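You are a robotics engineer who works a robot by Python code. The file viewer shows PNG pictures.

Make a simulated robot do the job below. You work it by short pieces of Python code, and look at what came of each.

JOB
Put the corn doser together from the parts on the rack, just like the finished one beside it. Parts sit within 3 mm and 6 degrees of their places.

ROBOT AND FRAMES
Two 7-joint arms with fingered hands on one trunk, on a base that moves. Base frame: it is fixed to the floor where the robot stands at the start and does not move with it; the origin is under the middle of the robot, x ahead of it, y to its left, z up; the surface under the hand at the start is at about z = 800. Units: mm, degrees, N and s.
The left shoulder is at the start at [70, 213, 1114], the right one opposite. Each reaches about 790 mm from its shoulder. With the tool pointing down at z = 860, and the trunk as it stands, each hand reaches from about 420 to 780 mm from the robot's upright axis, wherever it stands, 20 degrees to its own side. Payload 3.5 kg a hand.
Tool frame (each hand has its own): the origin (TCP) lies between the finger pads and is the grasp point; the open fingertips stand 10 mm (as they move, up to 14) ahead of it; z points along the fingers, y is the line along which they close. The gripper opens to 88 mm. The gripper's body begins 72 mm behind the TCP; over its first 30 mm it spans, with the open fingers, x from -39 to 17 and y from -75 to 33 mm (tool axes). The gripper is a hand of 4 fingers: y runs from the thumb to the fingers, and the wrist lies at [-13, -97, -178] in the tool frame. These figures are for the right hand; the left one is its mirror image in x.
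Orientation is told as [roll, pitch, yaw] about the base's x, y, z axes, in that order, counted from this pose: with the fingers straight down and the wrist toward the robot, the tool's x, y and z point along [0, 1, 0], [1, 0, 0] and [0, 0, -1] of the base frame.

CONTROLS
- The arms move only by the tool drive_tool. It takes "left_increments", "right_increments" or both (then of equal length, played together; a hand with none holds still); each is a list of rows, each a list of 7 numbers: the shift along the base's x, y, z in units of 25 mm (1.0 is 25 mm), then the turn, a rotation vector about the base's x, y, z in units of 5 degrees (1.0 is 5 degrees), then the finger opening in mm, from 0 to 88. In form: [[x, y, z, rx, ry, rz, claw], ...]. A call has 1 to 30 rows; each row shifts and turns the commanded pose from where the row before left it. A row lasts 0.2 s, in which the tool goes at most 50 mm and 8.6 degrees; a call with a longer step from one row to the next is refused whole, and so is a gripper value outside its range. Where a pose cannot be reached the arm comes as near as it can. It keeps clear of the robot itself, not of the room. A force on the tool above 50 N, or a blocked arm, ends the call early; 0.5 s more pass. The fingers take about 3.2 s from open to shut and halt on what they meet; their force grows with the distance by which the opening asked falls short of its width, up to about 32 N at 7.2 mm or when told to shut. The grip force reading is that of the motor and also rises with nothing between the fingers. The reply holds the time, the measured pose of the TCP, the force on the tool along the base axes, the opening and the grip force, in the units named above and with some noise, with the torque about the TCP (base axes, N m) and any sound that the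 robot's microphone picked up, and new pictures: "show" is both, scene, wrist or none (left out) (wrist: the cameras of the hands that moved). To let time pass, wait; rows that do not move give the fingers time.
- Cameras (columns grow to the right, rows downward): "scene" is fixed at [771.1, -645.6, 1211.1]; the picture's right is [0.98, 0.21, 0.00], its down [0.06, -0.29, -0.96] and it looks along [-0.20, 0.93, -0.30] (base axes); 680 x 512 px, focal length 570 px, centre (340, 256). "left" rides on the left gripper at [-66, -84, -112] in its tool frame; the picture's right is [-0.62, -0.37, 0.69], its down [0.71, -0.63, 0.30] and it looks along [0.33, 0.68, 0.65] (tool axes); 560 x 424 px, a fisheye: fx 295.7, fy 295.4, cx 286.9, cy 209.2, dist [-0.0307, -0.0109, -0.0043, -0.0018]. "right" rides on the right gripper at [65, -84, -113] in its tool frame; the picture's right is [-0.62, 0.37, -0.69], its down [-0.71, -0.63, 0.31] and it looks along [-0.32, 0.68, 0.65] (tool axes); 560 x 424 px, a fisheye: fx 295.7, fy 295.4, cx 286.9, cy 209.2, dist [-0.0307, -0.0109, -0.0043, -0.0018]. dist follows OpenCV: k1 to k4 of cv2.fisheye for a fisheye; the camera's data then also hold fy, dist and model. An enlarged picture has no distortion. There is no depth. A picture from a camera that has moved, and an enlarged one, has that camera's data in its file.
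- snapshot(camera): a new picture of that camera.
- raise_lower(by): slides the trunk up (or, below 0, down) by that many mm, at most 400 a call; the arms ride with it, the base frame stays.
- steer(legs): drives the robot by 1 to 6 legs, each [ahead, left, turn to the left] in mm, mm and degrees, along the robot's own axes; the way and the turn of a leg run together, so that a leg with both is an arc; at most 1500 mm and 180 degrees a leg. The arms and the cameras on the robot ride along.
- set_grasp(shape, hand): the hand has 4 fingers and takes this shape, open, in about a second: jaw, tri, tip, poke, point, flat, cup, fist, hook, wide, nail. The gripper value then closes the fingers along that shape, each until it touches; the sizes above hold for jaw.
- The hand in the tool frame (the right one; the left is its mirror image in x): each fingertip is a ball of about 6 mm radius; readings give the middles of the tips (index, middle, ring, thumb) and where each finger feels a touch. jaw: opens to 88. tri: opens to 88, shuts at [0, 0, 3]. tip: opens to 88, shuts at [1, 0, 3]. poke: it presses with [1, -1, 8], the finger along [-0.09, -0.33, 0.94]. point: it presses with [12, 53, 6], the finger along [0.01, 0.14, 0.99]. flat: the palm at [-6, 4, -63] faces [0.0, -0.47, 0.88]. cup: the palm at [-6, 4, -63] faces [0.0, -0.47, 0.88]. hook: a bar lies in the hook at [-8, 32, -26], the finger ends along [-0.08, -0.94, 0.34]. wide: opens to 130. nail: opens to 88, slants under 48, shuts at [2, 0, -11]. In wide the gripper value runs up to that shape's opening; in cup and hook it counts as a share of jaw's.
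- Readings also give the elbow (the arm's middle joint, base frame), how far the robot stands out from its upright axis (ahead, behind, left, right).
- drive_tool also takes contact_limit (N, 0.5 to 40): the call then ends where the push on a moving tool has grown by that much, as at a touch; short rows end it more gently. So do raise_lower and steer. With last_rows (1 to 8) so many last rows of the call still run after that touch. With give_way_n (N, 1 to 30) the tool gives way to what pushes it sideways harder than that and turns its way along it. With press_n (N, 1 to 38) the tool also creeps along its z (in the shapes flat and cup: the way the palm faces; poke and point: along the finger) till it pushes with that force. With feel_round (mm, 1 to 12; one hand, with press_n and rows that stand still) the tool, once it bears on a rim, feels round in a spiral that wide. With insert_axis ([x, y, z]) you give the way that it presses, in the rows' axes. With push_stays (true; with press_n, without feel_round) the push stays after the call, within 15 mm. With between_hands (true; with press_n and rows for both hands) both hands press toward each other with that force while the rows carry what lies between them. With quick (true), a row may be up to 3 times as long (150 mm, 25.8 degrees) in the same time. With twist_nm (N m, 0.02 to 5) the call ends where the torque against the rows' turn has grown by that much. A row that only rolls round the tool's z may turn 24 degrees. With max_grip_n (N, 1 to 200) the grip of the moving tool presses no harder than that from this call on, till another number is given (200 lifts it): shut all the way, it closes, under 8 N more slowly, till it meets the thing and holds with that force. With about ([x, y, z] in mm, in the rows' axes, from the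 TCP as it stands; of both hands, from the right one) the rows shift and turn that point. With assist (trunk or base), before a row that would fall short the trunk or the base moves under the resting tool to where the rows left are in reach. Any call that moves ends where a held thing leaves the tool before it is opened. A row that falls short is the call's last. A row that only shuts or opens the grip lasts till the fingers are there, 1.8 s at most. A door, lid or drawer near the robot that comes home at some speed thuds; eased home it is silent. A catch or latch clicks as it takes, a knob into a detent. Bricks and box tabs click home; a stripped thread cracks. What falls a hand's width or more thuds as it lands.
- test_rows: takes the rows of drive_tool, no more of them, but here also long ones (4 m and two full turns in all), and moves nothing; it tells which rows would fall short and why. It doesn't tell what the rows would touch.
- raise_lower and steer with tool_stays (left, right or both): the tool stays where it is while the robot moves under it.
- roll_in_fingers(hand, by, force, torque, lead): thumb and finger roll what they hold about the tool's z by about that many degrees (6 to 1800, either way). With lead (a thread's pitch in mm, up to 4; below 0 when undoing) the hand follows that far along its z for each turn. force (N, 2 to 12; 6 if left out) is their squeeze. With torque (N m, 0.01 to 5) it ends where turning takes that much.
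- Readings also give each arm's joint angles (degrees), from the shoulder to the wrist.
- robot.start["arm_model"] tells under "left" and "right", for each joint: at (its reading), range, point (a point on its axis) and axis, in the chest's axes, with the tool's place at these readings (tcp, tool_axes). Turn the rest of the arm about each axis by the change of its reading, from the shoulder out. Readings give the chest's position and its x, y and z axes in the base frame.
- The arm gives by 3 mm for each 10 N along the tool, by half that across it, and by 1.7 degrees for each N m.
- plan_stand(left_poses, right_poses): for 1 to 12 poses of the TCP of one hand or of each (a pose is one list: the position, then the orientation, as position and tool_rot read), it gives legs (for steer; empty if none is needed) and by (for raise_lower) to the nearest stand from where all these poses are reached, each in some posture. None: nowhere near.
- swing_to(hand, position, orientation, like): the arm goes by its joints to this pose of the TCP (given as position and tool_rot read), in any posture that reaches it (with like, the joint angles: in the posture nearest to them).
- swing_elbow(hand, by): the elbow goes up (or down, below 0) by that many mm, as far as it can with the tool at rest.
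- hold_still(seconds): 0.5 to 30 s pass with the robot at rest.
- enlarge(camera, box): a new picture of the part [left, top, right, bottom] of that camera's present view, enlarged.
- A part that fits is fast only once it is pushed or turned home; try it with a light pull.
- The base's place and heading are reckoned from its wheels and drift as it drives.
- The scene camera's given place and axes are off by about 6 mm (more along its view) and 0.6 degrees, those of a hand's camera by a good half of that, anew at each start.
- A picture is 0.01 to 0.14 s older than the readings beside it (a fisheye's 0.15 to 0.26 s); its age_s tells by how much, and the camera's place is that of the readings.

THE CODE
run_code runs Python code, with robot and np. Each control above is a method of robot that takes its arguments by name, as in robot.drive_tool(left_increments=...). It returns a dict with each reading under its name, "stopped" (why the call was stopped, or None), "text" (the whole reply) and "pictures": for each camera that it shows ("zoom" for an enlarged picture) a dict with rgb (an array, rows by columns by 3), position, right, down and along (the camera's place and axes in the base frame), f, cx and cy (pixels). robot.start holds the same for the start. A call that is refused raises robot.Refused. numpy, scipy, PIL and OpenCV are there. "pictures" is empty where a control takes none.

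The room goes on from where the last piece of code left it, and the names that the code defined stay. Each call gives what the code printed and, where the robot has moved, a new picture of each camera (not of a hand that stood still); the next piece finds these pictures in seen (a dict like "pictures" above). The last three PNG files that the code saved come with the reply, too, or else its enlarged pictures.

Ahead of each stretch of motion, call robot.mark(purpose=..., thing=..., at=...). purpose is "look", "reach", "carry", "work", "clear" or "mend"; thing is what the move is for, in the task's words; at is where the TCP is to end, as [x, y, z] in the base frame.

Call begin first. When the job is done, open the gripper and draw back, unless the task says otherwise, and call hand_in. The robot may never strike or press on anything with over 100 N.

Request:
begin()

```text
The code runs in /workdir/runs/start0.
clock: 0.0
left_position: [480.8, 291.8, 1157.4]
left_tool_rot: [-0.1, 0.1, -0.1]
left_wrist_force: [0.1, -0.5, 0.5]
left_moment: [0.05, 0.0, -0.03]
left_gripper_width: 87.4
left_grip_force: 0.1
left_shape: jaw
left_fingertips: [[-4.2, 48.5, 2.3], [9.6, 49.8, 2.4], [22.9, 49.9, 0.4], [-0.1, -50.2, 0.9]]
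left_joint angles: [167.3, 44.3, 41.3, 102.8, 66.2, -22.9, -38.7]
left_elbow: [141.5, 405.3, 1327.8]
right_position: [564.6, -86.9, 1221.1]
right_tool_rot: [-0.1, 0.1, -0.1]
right_wrist_force: [0.0, -0.8, -0.5]
right_moment: [0.0, 0.03, 0.01]
right_gripper_width: 87.4
right_grip_force: 0.1
right_shape: jaw
right_fingertips: [[4.4, 49.3, 1.7], [-8.1, 49.6, 2.9], [-23.3, 50.2, -0.4], [-0.4, -49.8, 0.9]]
right_joint angles: [153.4, 3.3, 45.4, 66.5, 59.6, -40.4, -26.3]
right_elbow: [222.5, -208.9, 1366.5]
trunk travel left (down, up): [-677.0, 163.0]
robot x, y, heading: [1.1, -1.9, 0.1]
stands out: [627.0, 265.0, 485.0, 283.0]
chest position: [3.1, 1.6, 1114.0]
chest axes: [[1.0, 0.0, -0.0027], [0.0, 1.0, -0.001], [0.0027, 0.001, 1.0]]
at 0 s; pictures: scene, right, left
```

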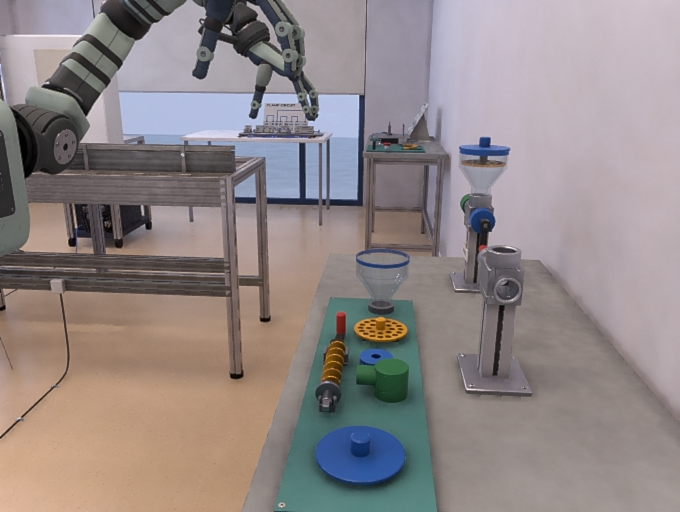

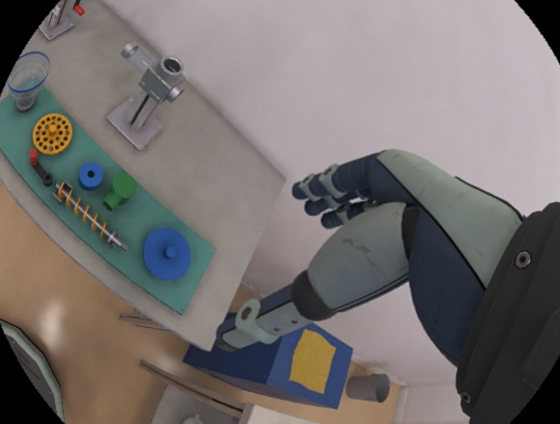

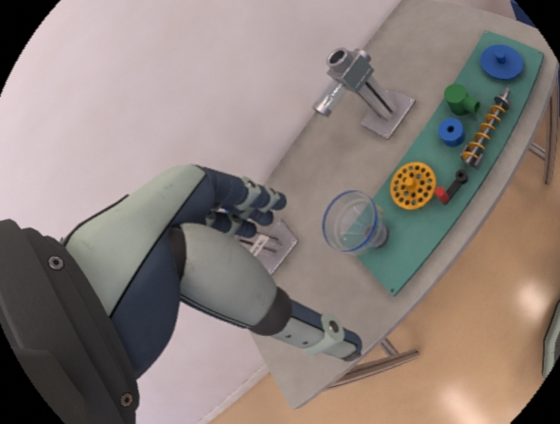

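```python
from PIL import Image
import json
print(robot.start.keys())
for k,v in robot.start['pictures'].items():
    print(k,{a:(b if a!='rgb' else b.shape) for a,b in v.items()})
print(robot.start['arm_model'])
Z={}
def zoom(cam,box,name):
    r=robot.enlarge(camera=cam,box=box)
    p=r['pictures']['zoom']; Z[name]=p
    Image.fromarray(p['rgb']).save(name+'.png')
    return p
p=zoom('scene',[420,125,550,300],'s_fin')
print({a:(b if a!='rgb' else b.shape) for a,b in p.items()})
zoom('scene',[420,230,580,410],'s_stand')
zoom('scene',[290,240,440,420],'s_parts')
```

```text
dict_keys(['stopped', 'text', 'clock', 'left_position', 'left_tool_rot', 'left_wrist_force', 'left_moment', 'left_gripper_width', 'left_grip_force', 'left_shape', 'left_fingertips', 'left_joint angles', 'left_elbow', 'right_position', 'right_tool_rot', 'right_wrist_force', 'right_moment', 'right_gripper_width', 'right_grip_force', 'right_shape', 'right_fingertips', 'right_joint angles', 'right_elbow', 'trunk travel left (down, up)', 'robot x, y, heading', 'stands out', 'chest position', 'chest axes', 'pictures', 'arm_model'])
scene {'position': array([ 771.1, -645.6, 1211.1]), 'right': array([0.9768, 0.2143, 0.    ]), 'down': array([ 0.0634, -0.2891, -0.9552]), 'along': array([-0.2047,  0.933 , -0.296 ]), 'f': 569.5, 'cx': 340.0, 'cy': 256.0, 'age_s': 0.096, 'rgb': (512, 680, 3)}
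right {'position': array([ 479.4,  -22. , 1333.6]), 'right': array([ 0.3676, -0.6192,  0.6939]), 'down': array([-0.6294, -0.7149, -0.3045]), 'along': array([ 0.6846, -0.3247, -0.6525]), 'f': 295.7, 'cx': 286.9, 'cy': 209.2, 'fy': 295.4, 'dist': array([-0.0307, -0.0109, -0.0043, -0.0018]), 'model': 'fisheye', 'age_s': 0.196, 'rgb': (424, 560, 3)}
left {'position': array([ 396.3,  226.5, 1270.3]), 'right': array([-0.3688, -0.6206, -0.692 ]), 'down': array([-0.6308,  0.7139, -0.304 ]), 'along': array([ 0.6827,  0.3244, -0.6548]), 'f': 295.7, 'cx': 286.9, 'cy': 209.2, 'fy': 295.4, 'dist': array([-0.0307, -0.0109, -0.0043, -0.0018]), 'model': 'fisheye', 'age_s': 0.19, 'rgb': (424, 560, 3)}
{'left': {'at': [167.29, 44.29, 41.3, 102.78, 66.2, -22.91, -38.74], 'range': [[-66.0, 170.0], [-23.0, 147.0], [-147.0, 147.0], [2.0, 144.0], [-84.0, 84.0], [-115.0, 115.0], [-172.0, 172.0]], 'point': [[67.0, 144.3, 0.5], [67.0, 211.7, 0.6], [80.8, 273.5, 62.5], [137.0, 403.9, 215.2], [319.2, 284.2, 264.3], [377.0, 301.9, 224.6], [410.3, 301.9, 180.8]], 'axis': [[0.0, -1.0, -0.001], [-0.9761, -0.0002, 0.2174], [-0.1556, -0.6976, -0.6994], [0.5301, 0.5385, -0.655], [0.3362, 0.5757, 0.7453], [0.4983, -0.7803, 0.378], [-0.6053, -0.001, 0.796]], 'slides': [False, False, False, False, False, False, False], 'tcp': [474.7, 289.5, 47.2], 'tool_axes': [[-0.0002, 1.0, 0.0011], [1.0, 0.0002, 0.0044], [0.0044, 0.0011, -1.0]]}, 'right': {'at': [153.35, 3.35, 45.39, 66.52, 59.62, -40.43, -26.26], 'range': [[-66.0, 170.0], [-23.0, 147.0], [-147.0, 147.0], [2.0, 144.0], [-84.0, 84.0], [-115.0, 115.0], [-172.0, 172.0]], 'point': [[67.0, -146.5, 0.2], [67.0, -214.0, 0.1], [106.4, -219.3, 79.2], [217.1, -211.0, 255.8], [392.3, -81.5, 305.6], [459.1, -102.2, 287.2], [492.4, -102.2, 243.4]], 'axis': [[0.0, -1.0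, -0.001], [0.895, 0.0005, -0.4461], [0.4453, -0.0593, 0.8934], [-0.6188, 0.7008, 0.355], [-0.1507, 0.3376, -0.9292], [-0.3521, -0.8966, -0.2687], [0.6054, 0.0007, -0.7959]], 'slides': [False, False, False, False, False, False, False], 'tcp': [556.8, -89.4, 109.8], 'tool_axes': [[0.0, 1.0, 0.0009], [1.0, 0.0, 0.0045], [0.0045, 0.0009, -1.0]]}}
{'position': array([ 771.1, -645.6, 1211.1]), 'right': array([0.9768, 0.2143, 0.    ]), 'down': array([ 0.0634, -0.2891, -0.9552]), 'along': array([-0.2047,  0.933 , -0.296 ]), 'f': 1666.2, 'cx': -84.2, 'cy': 383.3, 'age_s': 0.096, 'rgb': (512, 680, 3)}
at 0 s; pictures: s_fin.png, s_stand.png, s_parts.png
```

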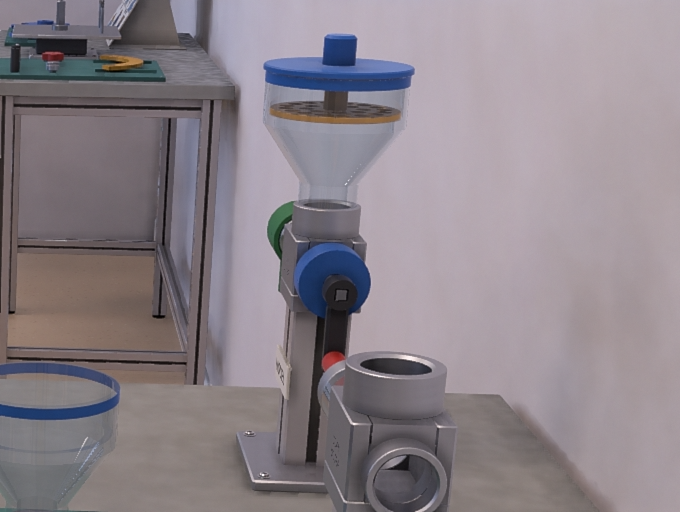

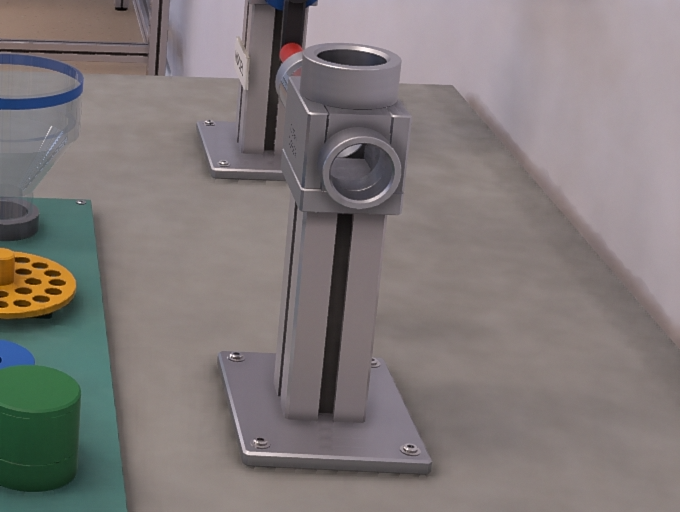

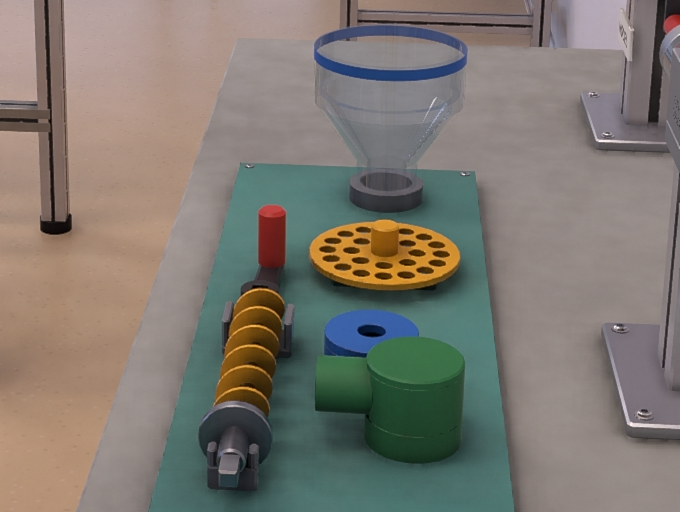

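```python
zoom('right',[10,100,150,260],'r_parts')
zoom('right',[90,30,210,160],'r_stand')
zoom('right',[0,0,110,120],'r_fin')
```

```text
at 0 s; pictures: r_parts.png, r_stand.png, r_fin.png
```

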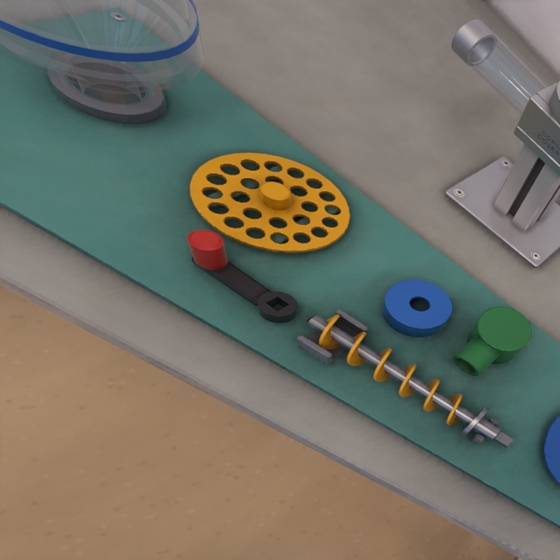

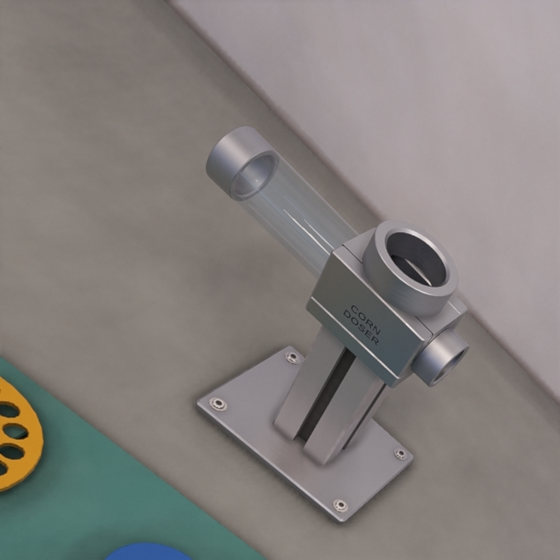

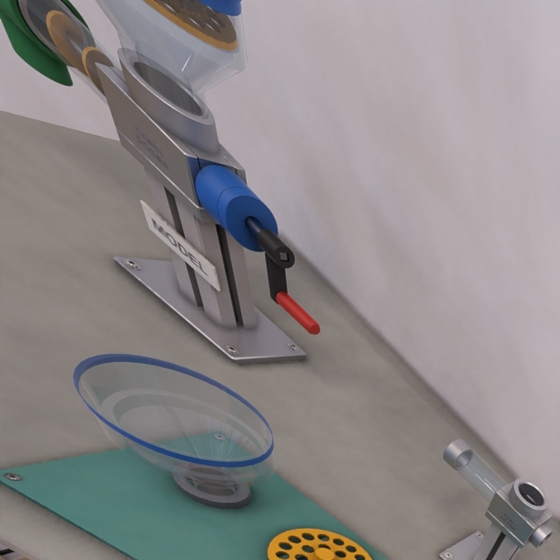

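```python
zoom('left',[400,70,530,220],'l_parts')
zoom('left',[300,35,425,150],'l_stand')
zoom('left',[210,170,400,290],'l_fin')
```

```text
at 0 s; pictures: l_parts.png, l_stand.png, l_fin.png
```

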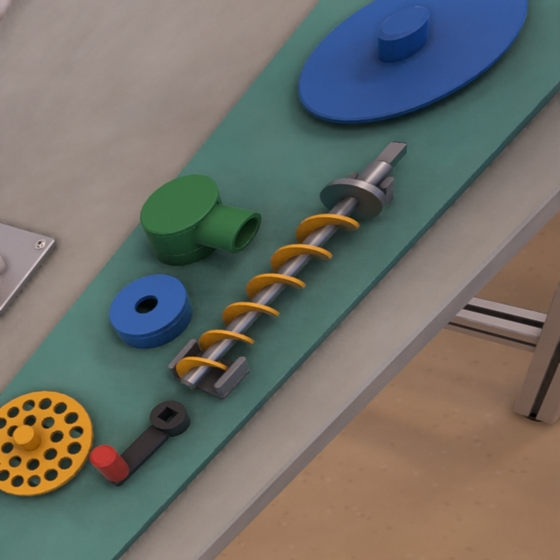

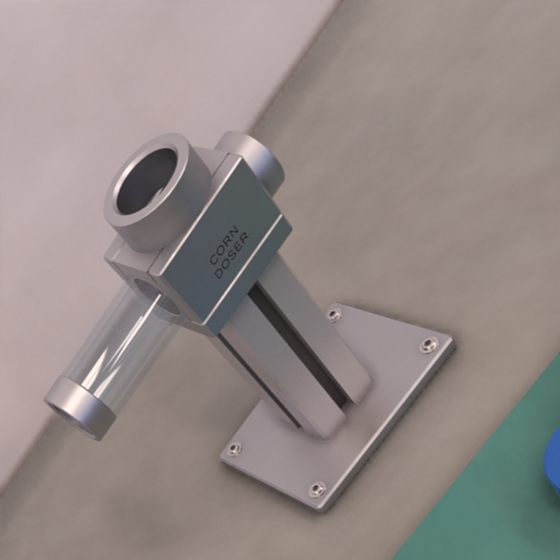

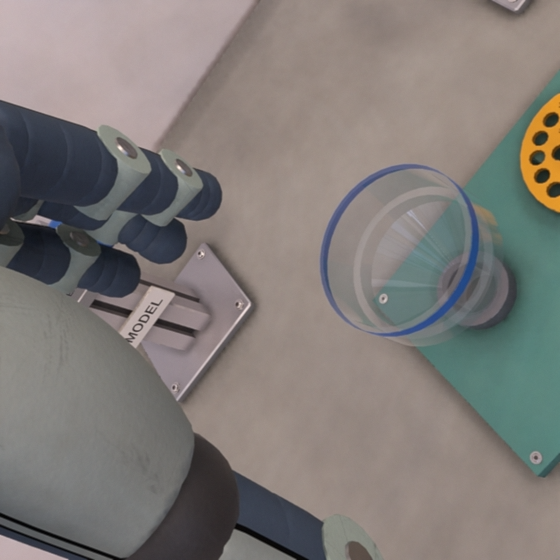

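```python
import cv2
def ray(p,u,v):
    if p.get('model')=='fisheye':
        K=np.array([[p['f'],0,p['cx']],[0,p['fy'],p['cy']],[0,0,1]])
        x,y=cv2.fisheye.undistortPoints(np.array([[[u,v]]],float),K,np.array(p['dist'],float))[0,0]
    else:
        x=(u-p['cx'])/p['f']; y=(v-p['cy'])/p.get('fy',p['f'])
    d=x*np.array(p['right'])+y*np.array(p['down'])+np.array(p['along'])
    return np.array(p['position'],float),d/np.linalg.norm(d)
def proj(p,X):
    X=np.atleast_2d(np.array(X,float))-p['position']
    c=np.stack([X@p['right'],X@p['down'],X@p['along']],1)
    if p.get('model')=='fisheye':
        r=np.hypot(c[:,0],c[:,1]); th=np.arctan2(r,c[:,2]); k=p['dist']
        td=th*(1+k[0]*th**2+k[1]*th**4+k[2]*th**6+k[3]*th**8)
        return np.stack([p['f']*td*c[:,0]/r+p['cx'],p['fy']*td*c[:,1]/r+p['cy']],1)
    return np.stack([p['f']*c[:,0]/c[:,2]+p['cx'],p.get('fy',p['f'])*c[:,1]/c[:,2]+p['cy']],1)
def tri(*obs):
    A=np.zeros((3,3));b=np.zeros(3);R=[]
    for n,u,v in obs:
        o,d=ray(Z[n] if isinstance(n,str) else n,u,v); M=np.eye(3)-np.outer(d,d);A+=M;b+=M@o;R.append((o,M))
    X=np.linalg.solve(A,b)
    return X.round(1),[round(float(np.linalg.norm(M@(X-o))),1) for o,M in R]
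def onz(n,u,v,z):
    o,d=ray(Z[n] if isinstance(n,str) else n,u,v); return (o+d*(z-o[2])/d[2]).round(1)
print({a:(b if a!='rgb' else b.shape) for a,b in Z['r_parts'].items()})
# screws of the stand
print(tri(('s_stand',236,355),('r_stand',218,404),('l_stand',318,489)))
print(tri(('s_stand',260,442),('r_stand',340,505),('l_stand',428,346)))
print(tri(('s_stand',410,449),('r_stand',401,454),('l_stand',334,314)))
print(tri(('s_stand',373,362),('r_stand',292,357),('l_stand',235,449)))
print('top',tri(('s_stand',352,57),('r_stand',418,257),('l_stand',146,178)))
print('cap',tri(('s_parts',371,330),('r_parts',420,303),('l_parts',147,304)))
print('spout',tri(('s_parts',415,359),('r_parts',504,329),('l_parts',180,203)))
print('sieve knob',tri(('s_parts',385,225),('r_parts',276,193),('l_parts',24,436)))
print('red',tri(('s_parts',272,210),('r_parts',206,240),('l_parts',104,457)))
zoom('scene',[300,350,420,430],'s_a')
zoom('scene',[300,410,420,500],'s_lid')
zoom('scene',[450,180,520,260],'s_fin2')
```

```text
{'position': array([ 479.4,  -22. , 1333.6]), 'right': array([ 0.3676, -0.6192,  0.6939]), 'down': array([-0.6294, -0.7149, -0.3045]), 'along': array([ 0.6846, -0.3247, -0.6525]), 'f': 469.2, 'cx': 797.1, 'cy': 371.2, 'age_s': 0.196, 'rgb': (560, 560, 3)}
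(array([796.8, 171.7, 813.3]), [12.4, 11.3, 2.0])
(array([809.3,  82.2, 811.8]), [12.0, 10.8, 2.4])
(array([879.5,  90. , 813.1]), [12.0, 10.9, 2.1])
(array([868. , 180.9, 812.9]), [12.0, 11.2, 1.7])
top (array([837.4, 130.6, 996.6]), [10.5, 10.7, 1.5])
cap (array([673.3,  93.1, 835.2]), [12.1, 10.9, 1.9])
spout (array([701.4,  32.9, 853.1]), [10.4, 9.4, 1.4])
sieve knob (array([662.4, 214. , 840.6]), [12.2, 10.6, 2.7])
red (array([600.9, 192.6, 852.6]), [12.4, 11.0, 2.1])
at 0 s; pictures: s_a.png, s_lid.png, s_fin2.png
```

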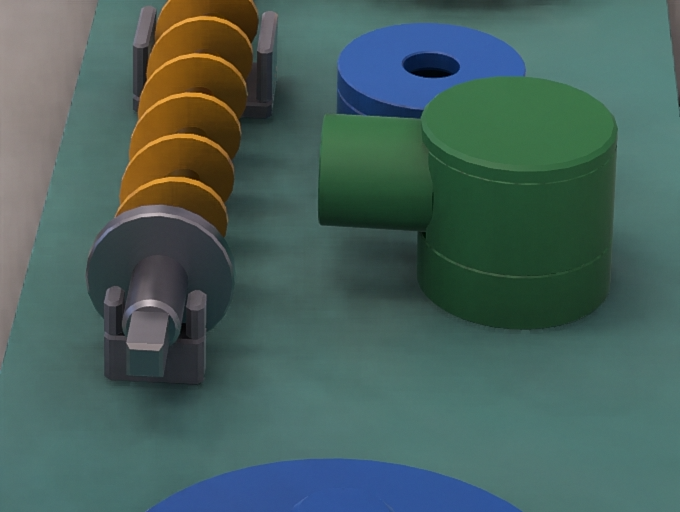

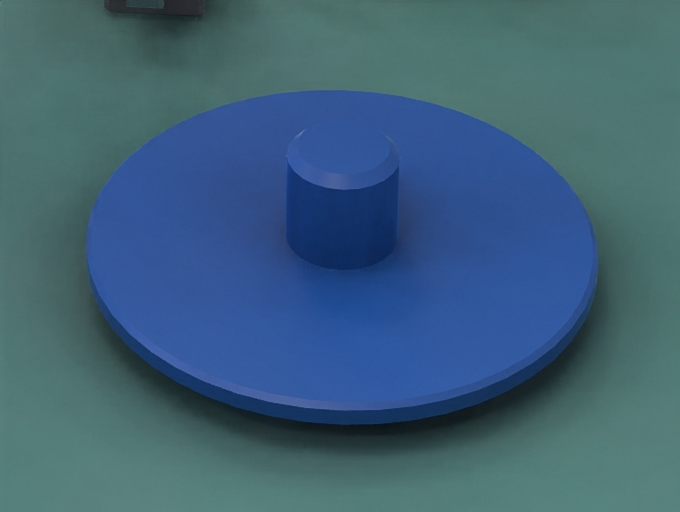

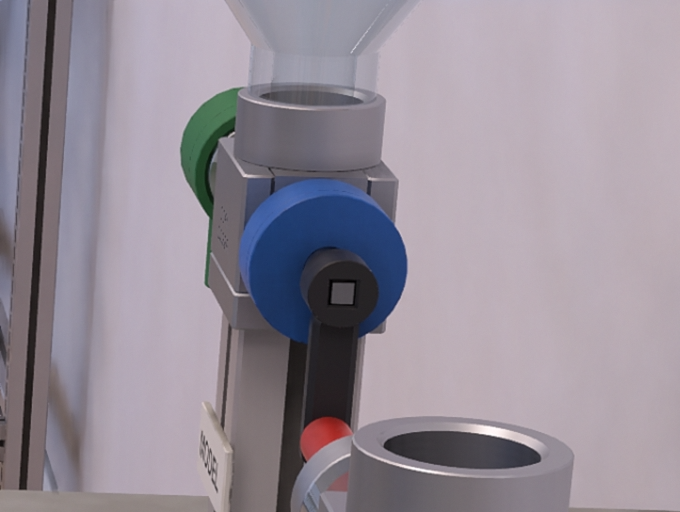

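```python
from scipy.spatial.transform import Rotation as Rot
R0=np.array([[0,1,0],[1,0,0],[0,0,-1]],float).T
def Rtool(rpy): return Rot.from_euler('xyz',rpy,degrees=True).as_matrix()@R0
def rpy_of(R): return Rot.from_matrix(R@R0.T).as_euler('xyz',degrees=True)
def unit(v): v=np.array(v,float); return v/np.linalg.norm(v)
def look(cam,X,half,name,up=(0,0,1),N=700,save=True):
    s=robot.snapshot(camera=cam); p=s['pictures'][cam]
    X=np.array(X,float); a=unit(X-p['position']); r=unit(np.cross(a,up)); d=np.cross(a,r)
    ang=np.linspace(0,2*np.pi,24)
    uv=proj(p,[X+half*1.1*(np.cos(t)*r+np.sin(t)*d) for t in ang])
    H,W=p['rgb'].shape[:2]
    box=[int(max(0,uv[:,0].min())),int(max(0,uv[:,1].min())),int(min(W,uv[:,0].max()+1)),int(min(H,uv[:,1].max()+1))]
    e=robot.enlarge(camera=cam,box=box); q=e['pictures']['zoom']
    f=N/2/half*np.linalg.norm(X-p['position'])
    uu,vv=np.meshgrid(np.arange(N),np.arange(N))
    D=((uu-N/2)/f)[...,None]*r+((vv-N/2)/f)[...,None]*d+a
    m=proj(q,q['position']+100*D.reshape(-1,3)).reshape(N,N,2).astype(np.float32)
    img=cv2.remap(q['rgb'],m[...,0]-0.5,m[...,1]-0.5,cv2.INTER_CUBIC)
    v=dict(position=np.array(q['position']),right=r,down=d,along=a,f=f,cx=N/2,cy=N/2,rgb=img,cam=cam,Rc=np.array([q['right'],q['down'],q['along']]).T)
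    Z[name]=v
    if save: Image.fromarray(img).save(name+'.png')
    return v
s=robot.snapshot(camera='scene'); print(s.keys())
look('right',[620,40,825],110,'a_r')
look('left',[620,40,825],110,'a_l')
look('right',[830,600,980],200,'m_r')
```

```text
dict_keys(['stopped', 'text', 'taken', 'pictures'])
at 0 s; pictures: a_r.png, a_l.png, m_r.png
```

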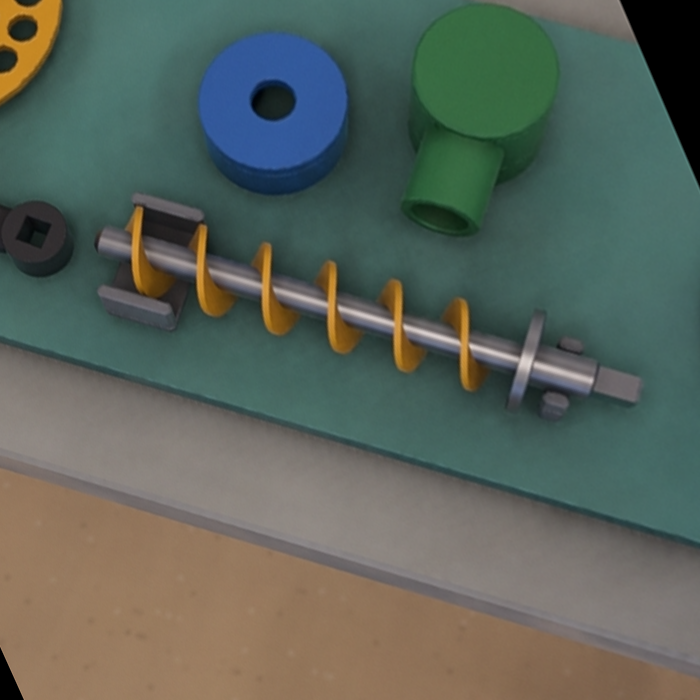

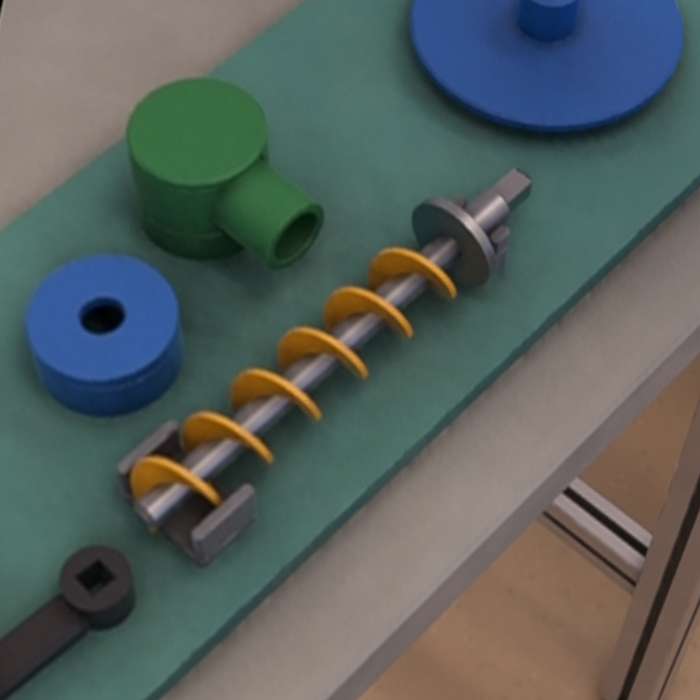

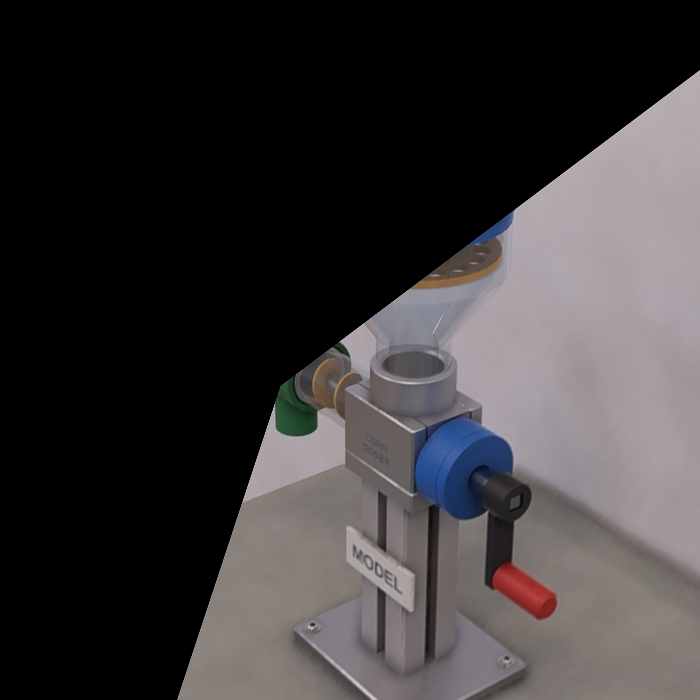

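```python
look('right',[835,160,960],95,'h_r')
look('left',[835,160,960],95,'h_l')
look('scene',[845,110,975],55,'h_s')
```

```text
at 0 s; pictures: h_r.png, h_l.png, h_s.png
```

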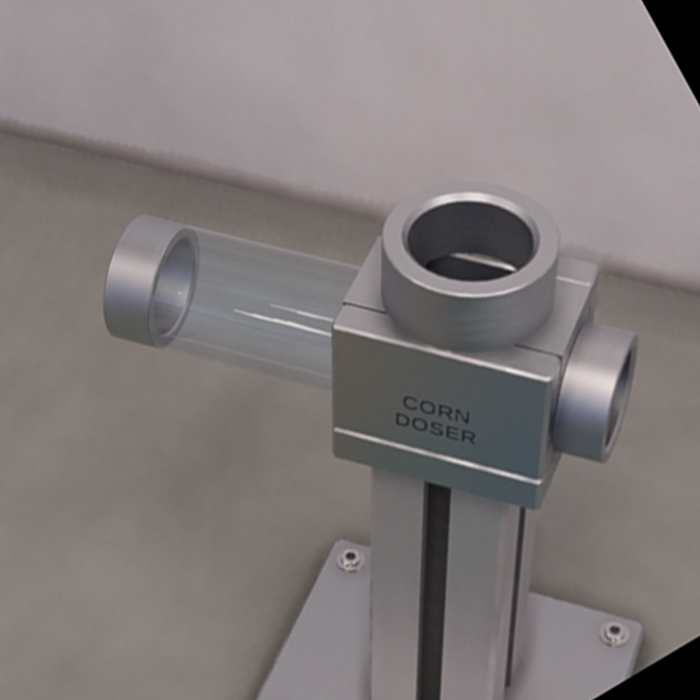

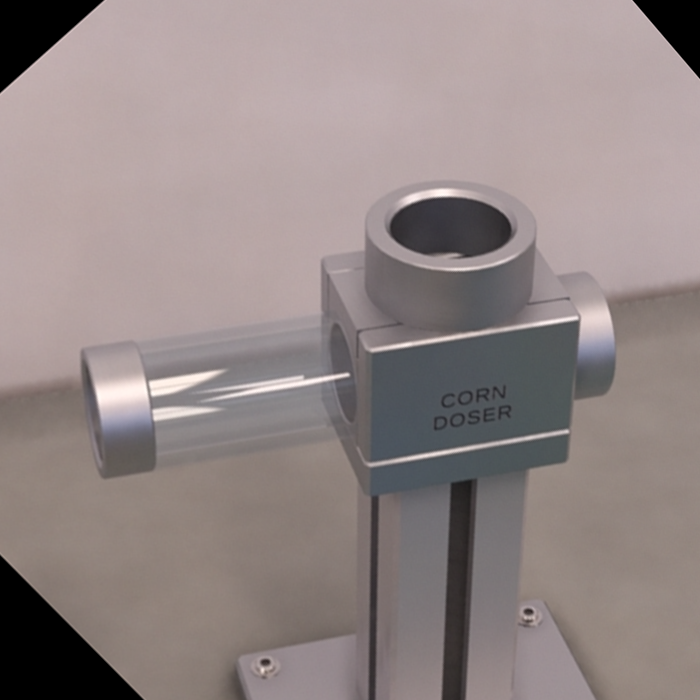

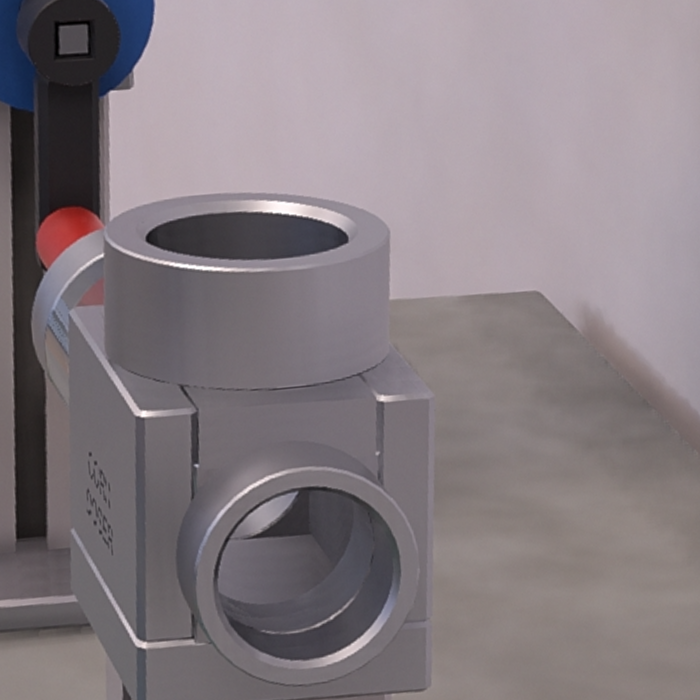

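```python
look('right',[838,130,812],75,'b_r')
look('left',[838,130,812],75,'b_l')
look('scene',[838,130,812],75,'b_s')
```

```text
at 0 s; pictures: b_r.png, b_l.png, b_s.png
```

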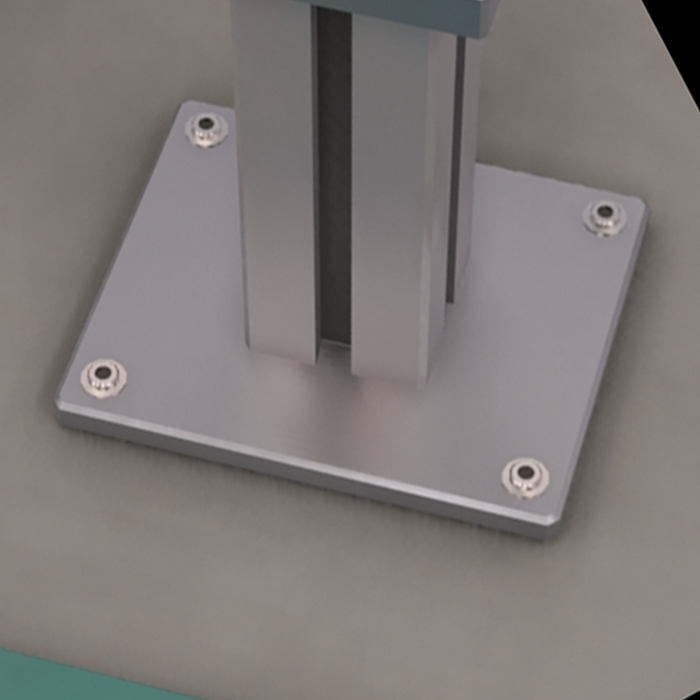

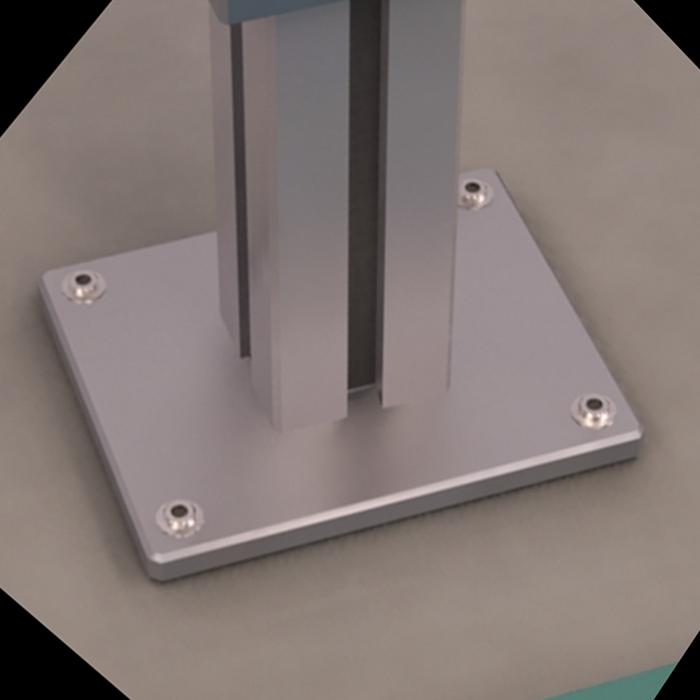

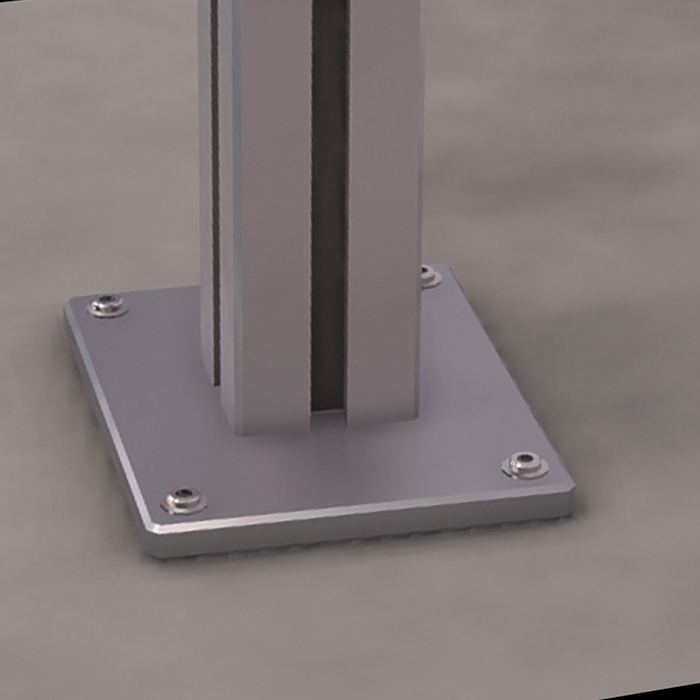

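```python
from PIL import ImageDraw
def tips(r,h):
    R=Rtool(r[h+'_tool_rot']); return np.array(r[h+'_position'])+np.array(r[h+'_fingertips'])@R.T
def draw(name,pts=(),lines=(),out=None,p=None):
    p=p or Z[name]; im=Image.fromarray(p['rgb']).copy(); d=ImageDraw.Draw(im)
    for X in pts:
        u,v=proj(p,X)[0]; d.line([u-6,v,u+6,v],fill=(255,0,0)); d.line([u,v-6,u,v+6],fill=(255,0,0))
    for L in lines:
        d.line([tuple(x) for x in proj(p,L)],fill=(255,0,255))
    im.save((out or name+'_o')+'.png')
look('scene',[564,-87,1230],80,'f_r',save=False); draw('f_r',tips(robot.start,'right'))
look('scene',[481,292,1165],90,'f_l',save=False); draw('f_l',tips(robot.start,'left'))
print(proj(Z['f_r'],tips(robot.start,'right')),proj(Z['f_l'],tips(robot.start,'left')))
o,d=ray(Z['m_r'],420,470); look('right',o+d*750,95,'m_r2')
```

```text
[[566.34029302 395.97332454]
 [552.15500221 400.59907986]
 [535.15012422 384.17527535]
 [153.31244199 393.60182792]] [[527.50313435 392.934429  ]
 [546.07240347 390.5200777 ]
 [559.23011859 380.08870996]
 [165.33859984 379.5438901 ]]
at 0 s; pictures: f_r_o.png, f_l_o.png, m_r2.png
```

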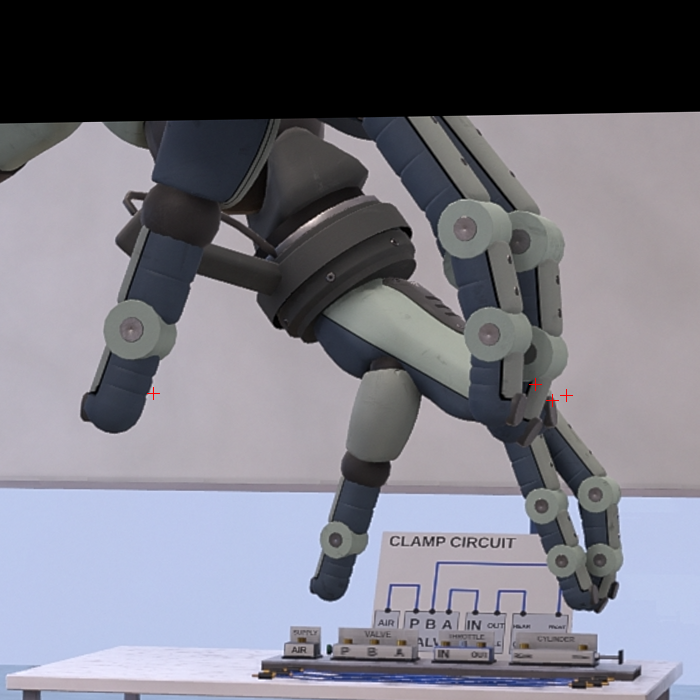

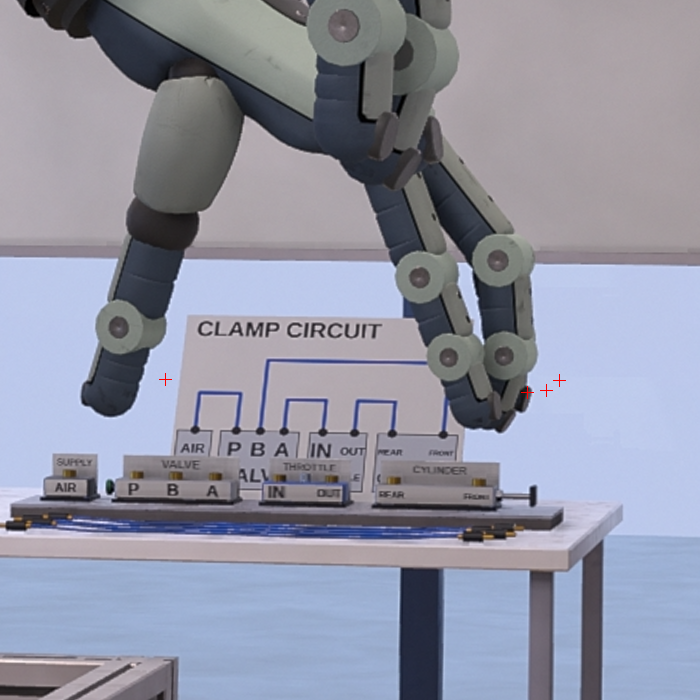

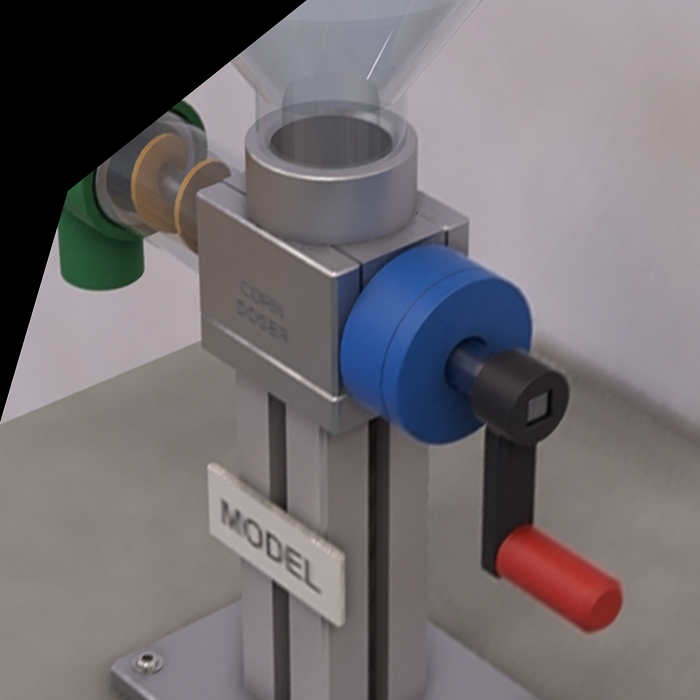

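```python
def sheet(items,name,N=330,cols=3):
    # items: (cam,X,half,key)
    rows=(len(items)+cols-1)//cols
    im=Image.new('RGB',(cols*N,rows*N))
    for i,(cam,X,half,key) in enumerate(items):
        try:
            v=look(cam,X,half,key,N=N,save=False)
        except Exception as e:
            print(key,'fail',e); continue
        ox,oy=(i%cols)*N,(i//cols)*N
        im.paste(Image.fromarray(v['rgb']),(ox,oy)); v['cx']+=ox; v['cy']+=oy; v['off']=(ox,oy)
        ImageDraw.Draw(im).text((ox+3,oy+3),key,fill=(255,255,0))
    im.save(name+'.png')
    for it in items:
        if it[3] in Z: Z[it[3]]['rgb']=np.array(im)
P0=robot.start['pictures']
m1=onz('l_fin',536,457,806); m2=onz('l_fin',384,298,806); m3=onz(P0['right'],180,308,806); m4=onz(P0['right'],211,251,806)
print(m1,m2,m3,m4)
sheet([(c,m,35,f'm{i+1}{c[0]}') for i,m in enumerate([m1,m2,m3]) for c in ['scene','right','left']],'sh1')
s1=onz('l_fin',240,305,813); s2=onz('l_fin',175,388,813); print(s1,s2)
sheet([(c,m,35,f'{n}{c[0]}') for n,m in [('m4',m4),('ms1',s1),('ms2',s2)] for c in ['scene','right','left']],'sh2')
sheet([(c,m,50,f'{n}{c[0]}') for n,m in [('cap',[673,93,830]),('sv',[662,214,830]),('cr',[605,170,825])] for c in ['scene','right','left']],'sh3')
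```

```text
[557.8 362.2 806. ] [703.8 380.  806. ] [ 634.9 -195.1  806. ] [ 776.  -180.7  806. ]
m1r fail the box must be [left, top, right, bottom]
[790.1 479.4 813. ] [780.6 571.3 813. ]
at 0 s; pictures: sh1.png, sh2.png, sh3.png
```

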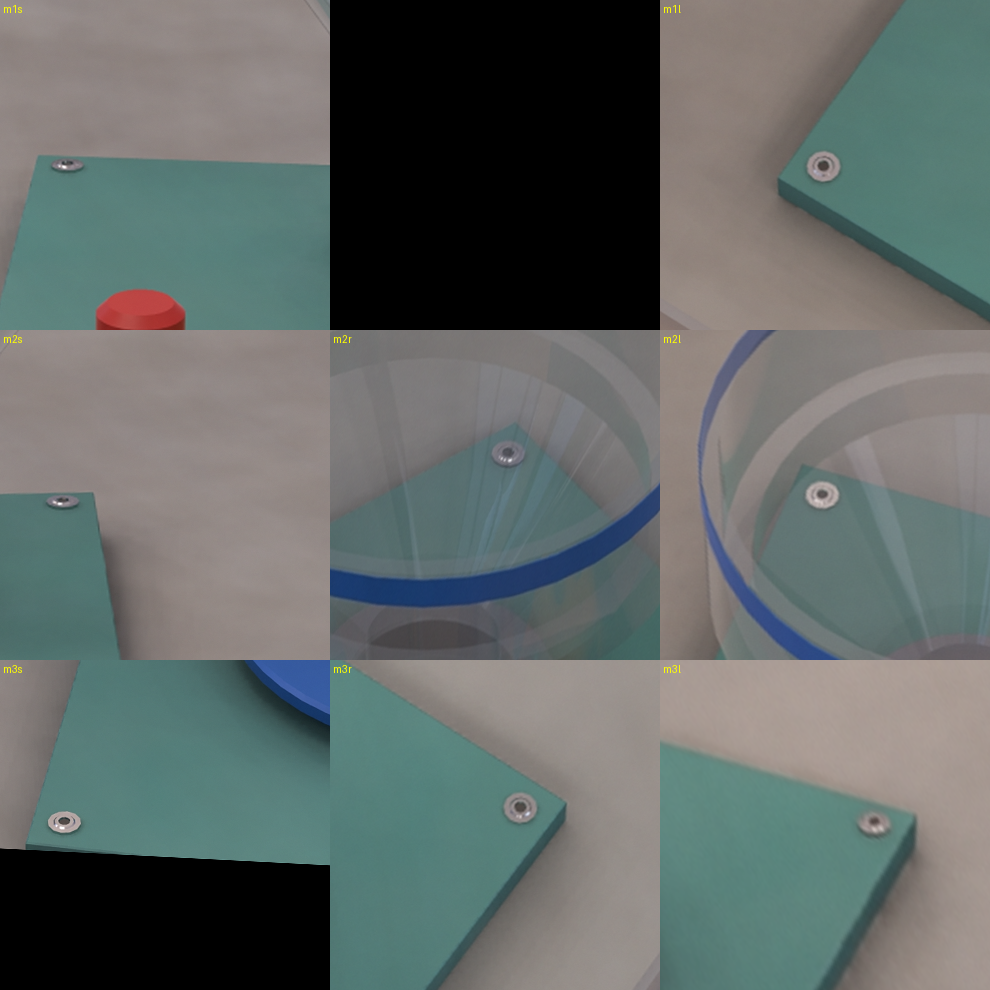

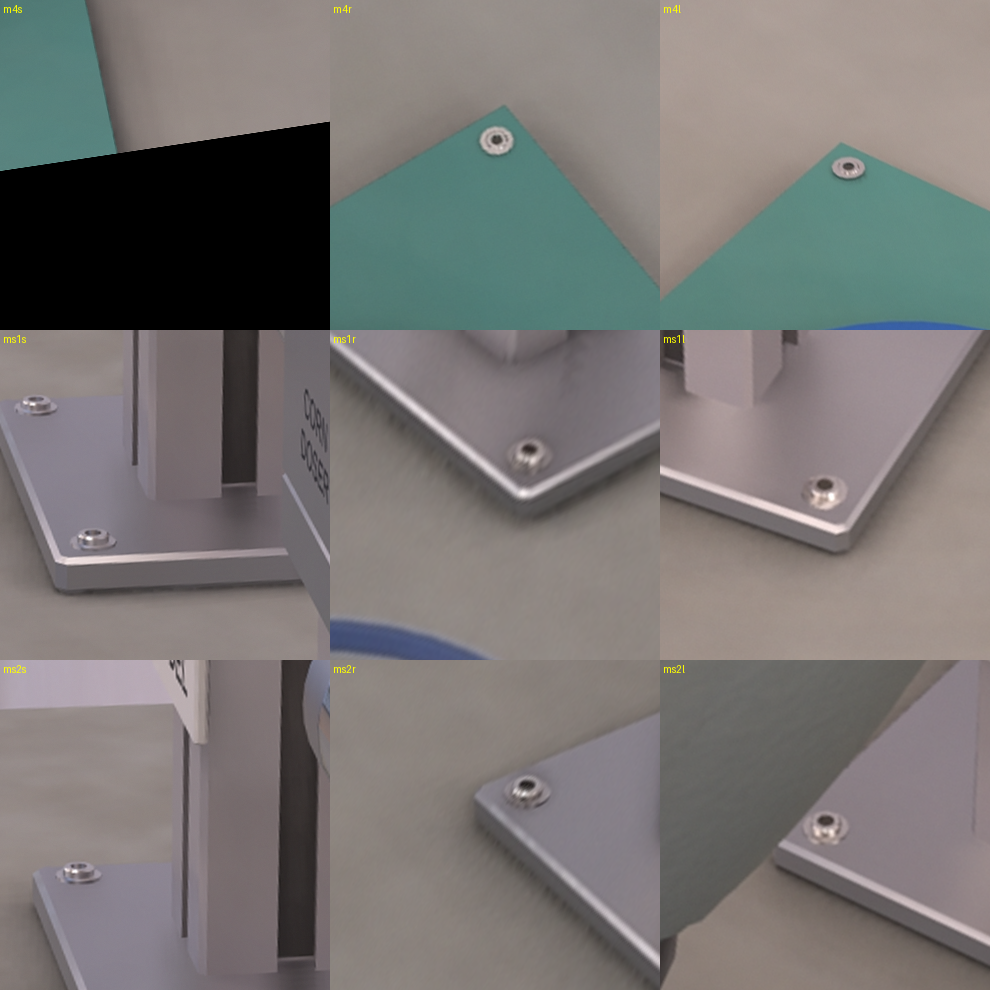

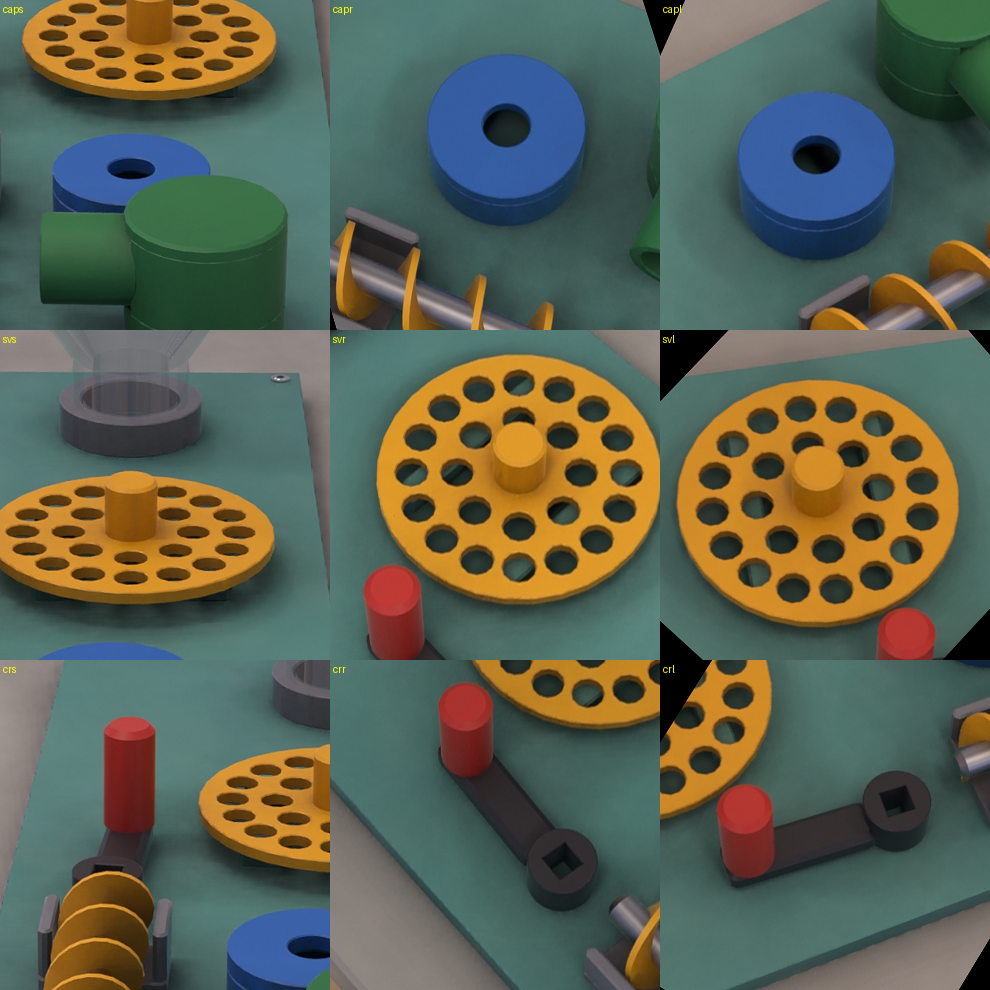

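```python
tr=tips(robot.start,'right'); tl=tips(robot.start,'left')
sheet([('right',tr[3],20,'tr3'),('right',tr[0],20,'tr0'),('scene',tr[3],20,'tr3s'),('left',tl[3],20,'tl3'),('left',tl[0],20,'tl0'),('scene',tl[3]+[-8,0,0],20,'tl3s'),
 ('scene',[690,-120,830],60,'lids'),('right',[690,-120,830],60,'lidr'),('left',[690,-120,830],60,'lidl')],'sh4')
```

```text
at 0 s; pictures: sh4.png
```

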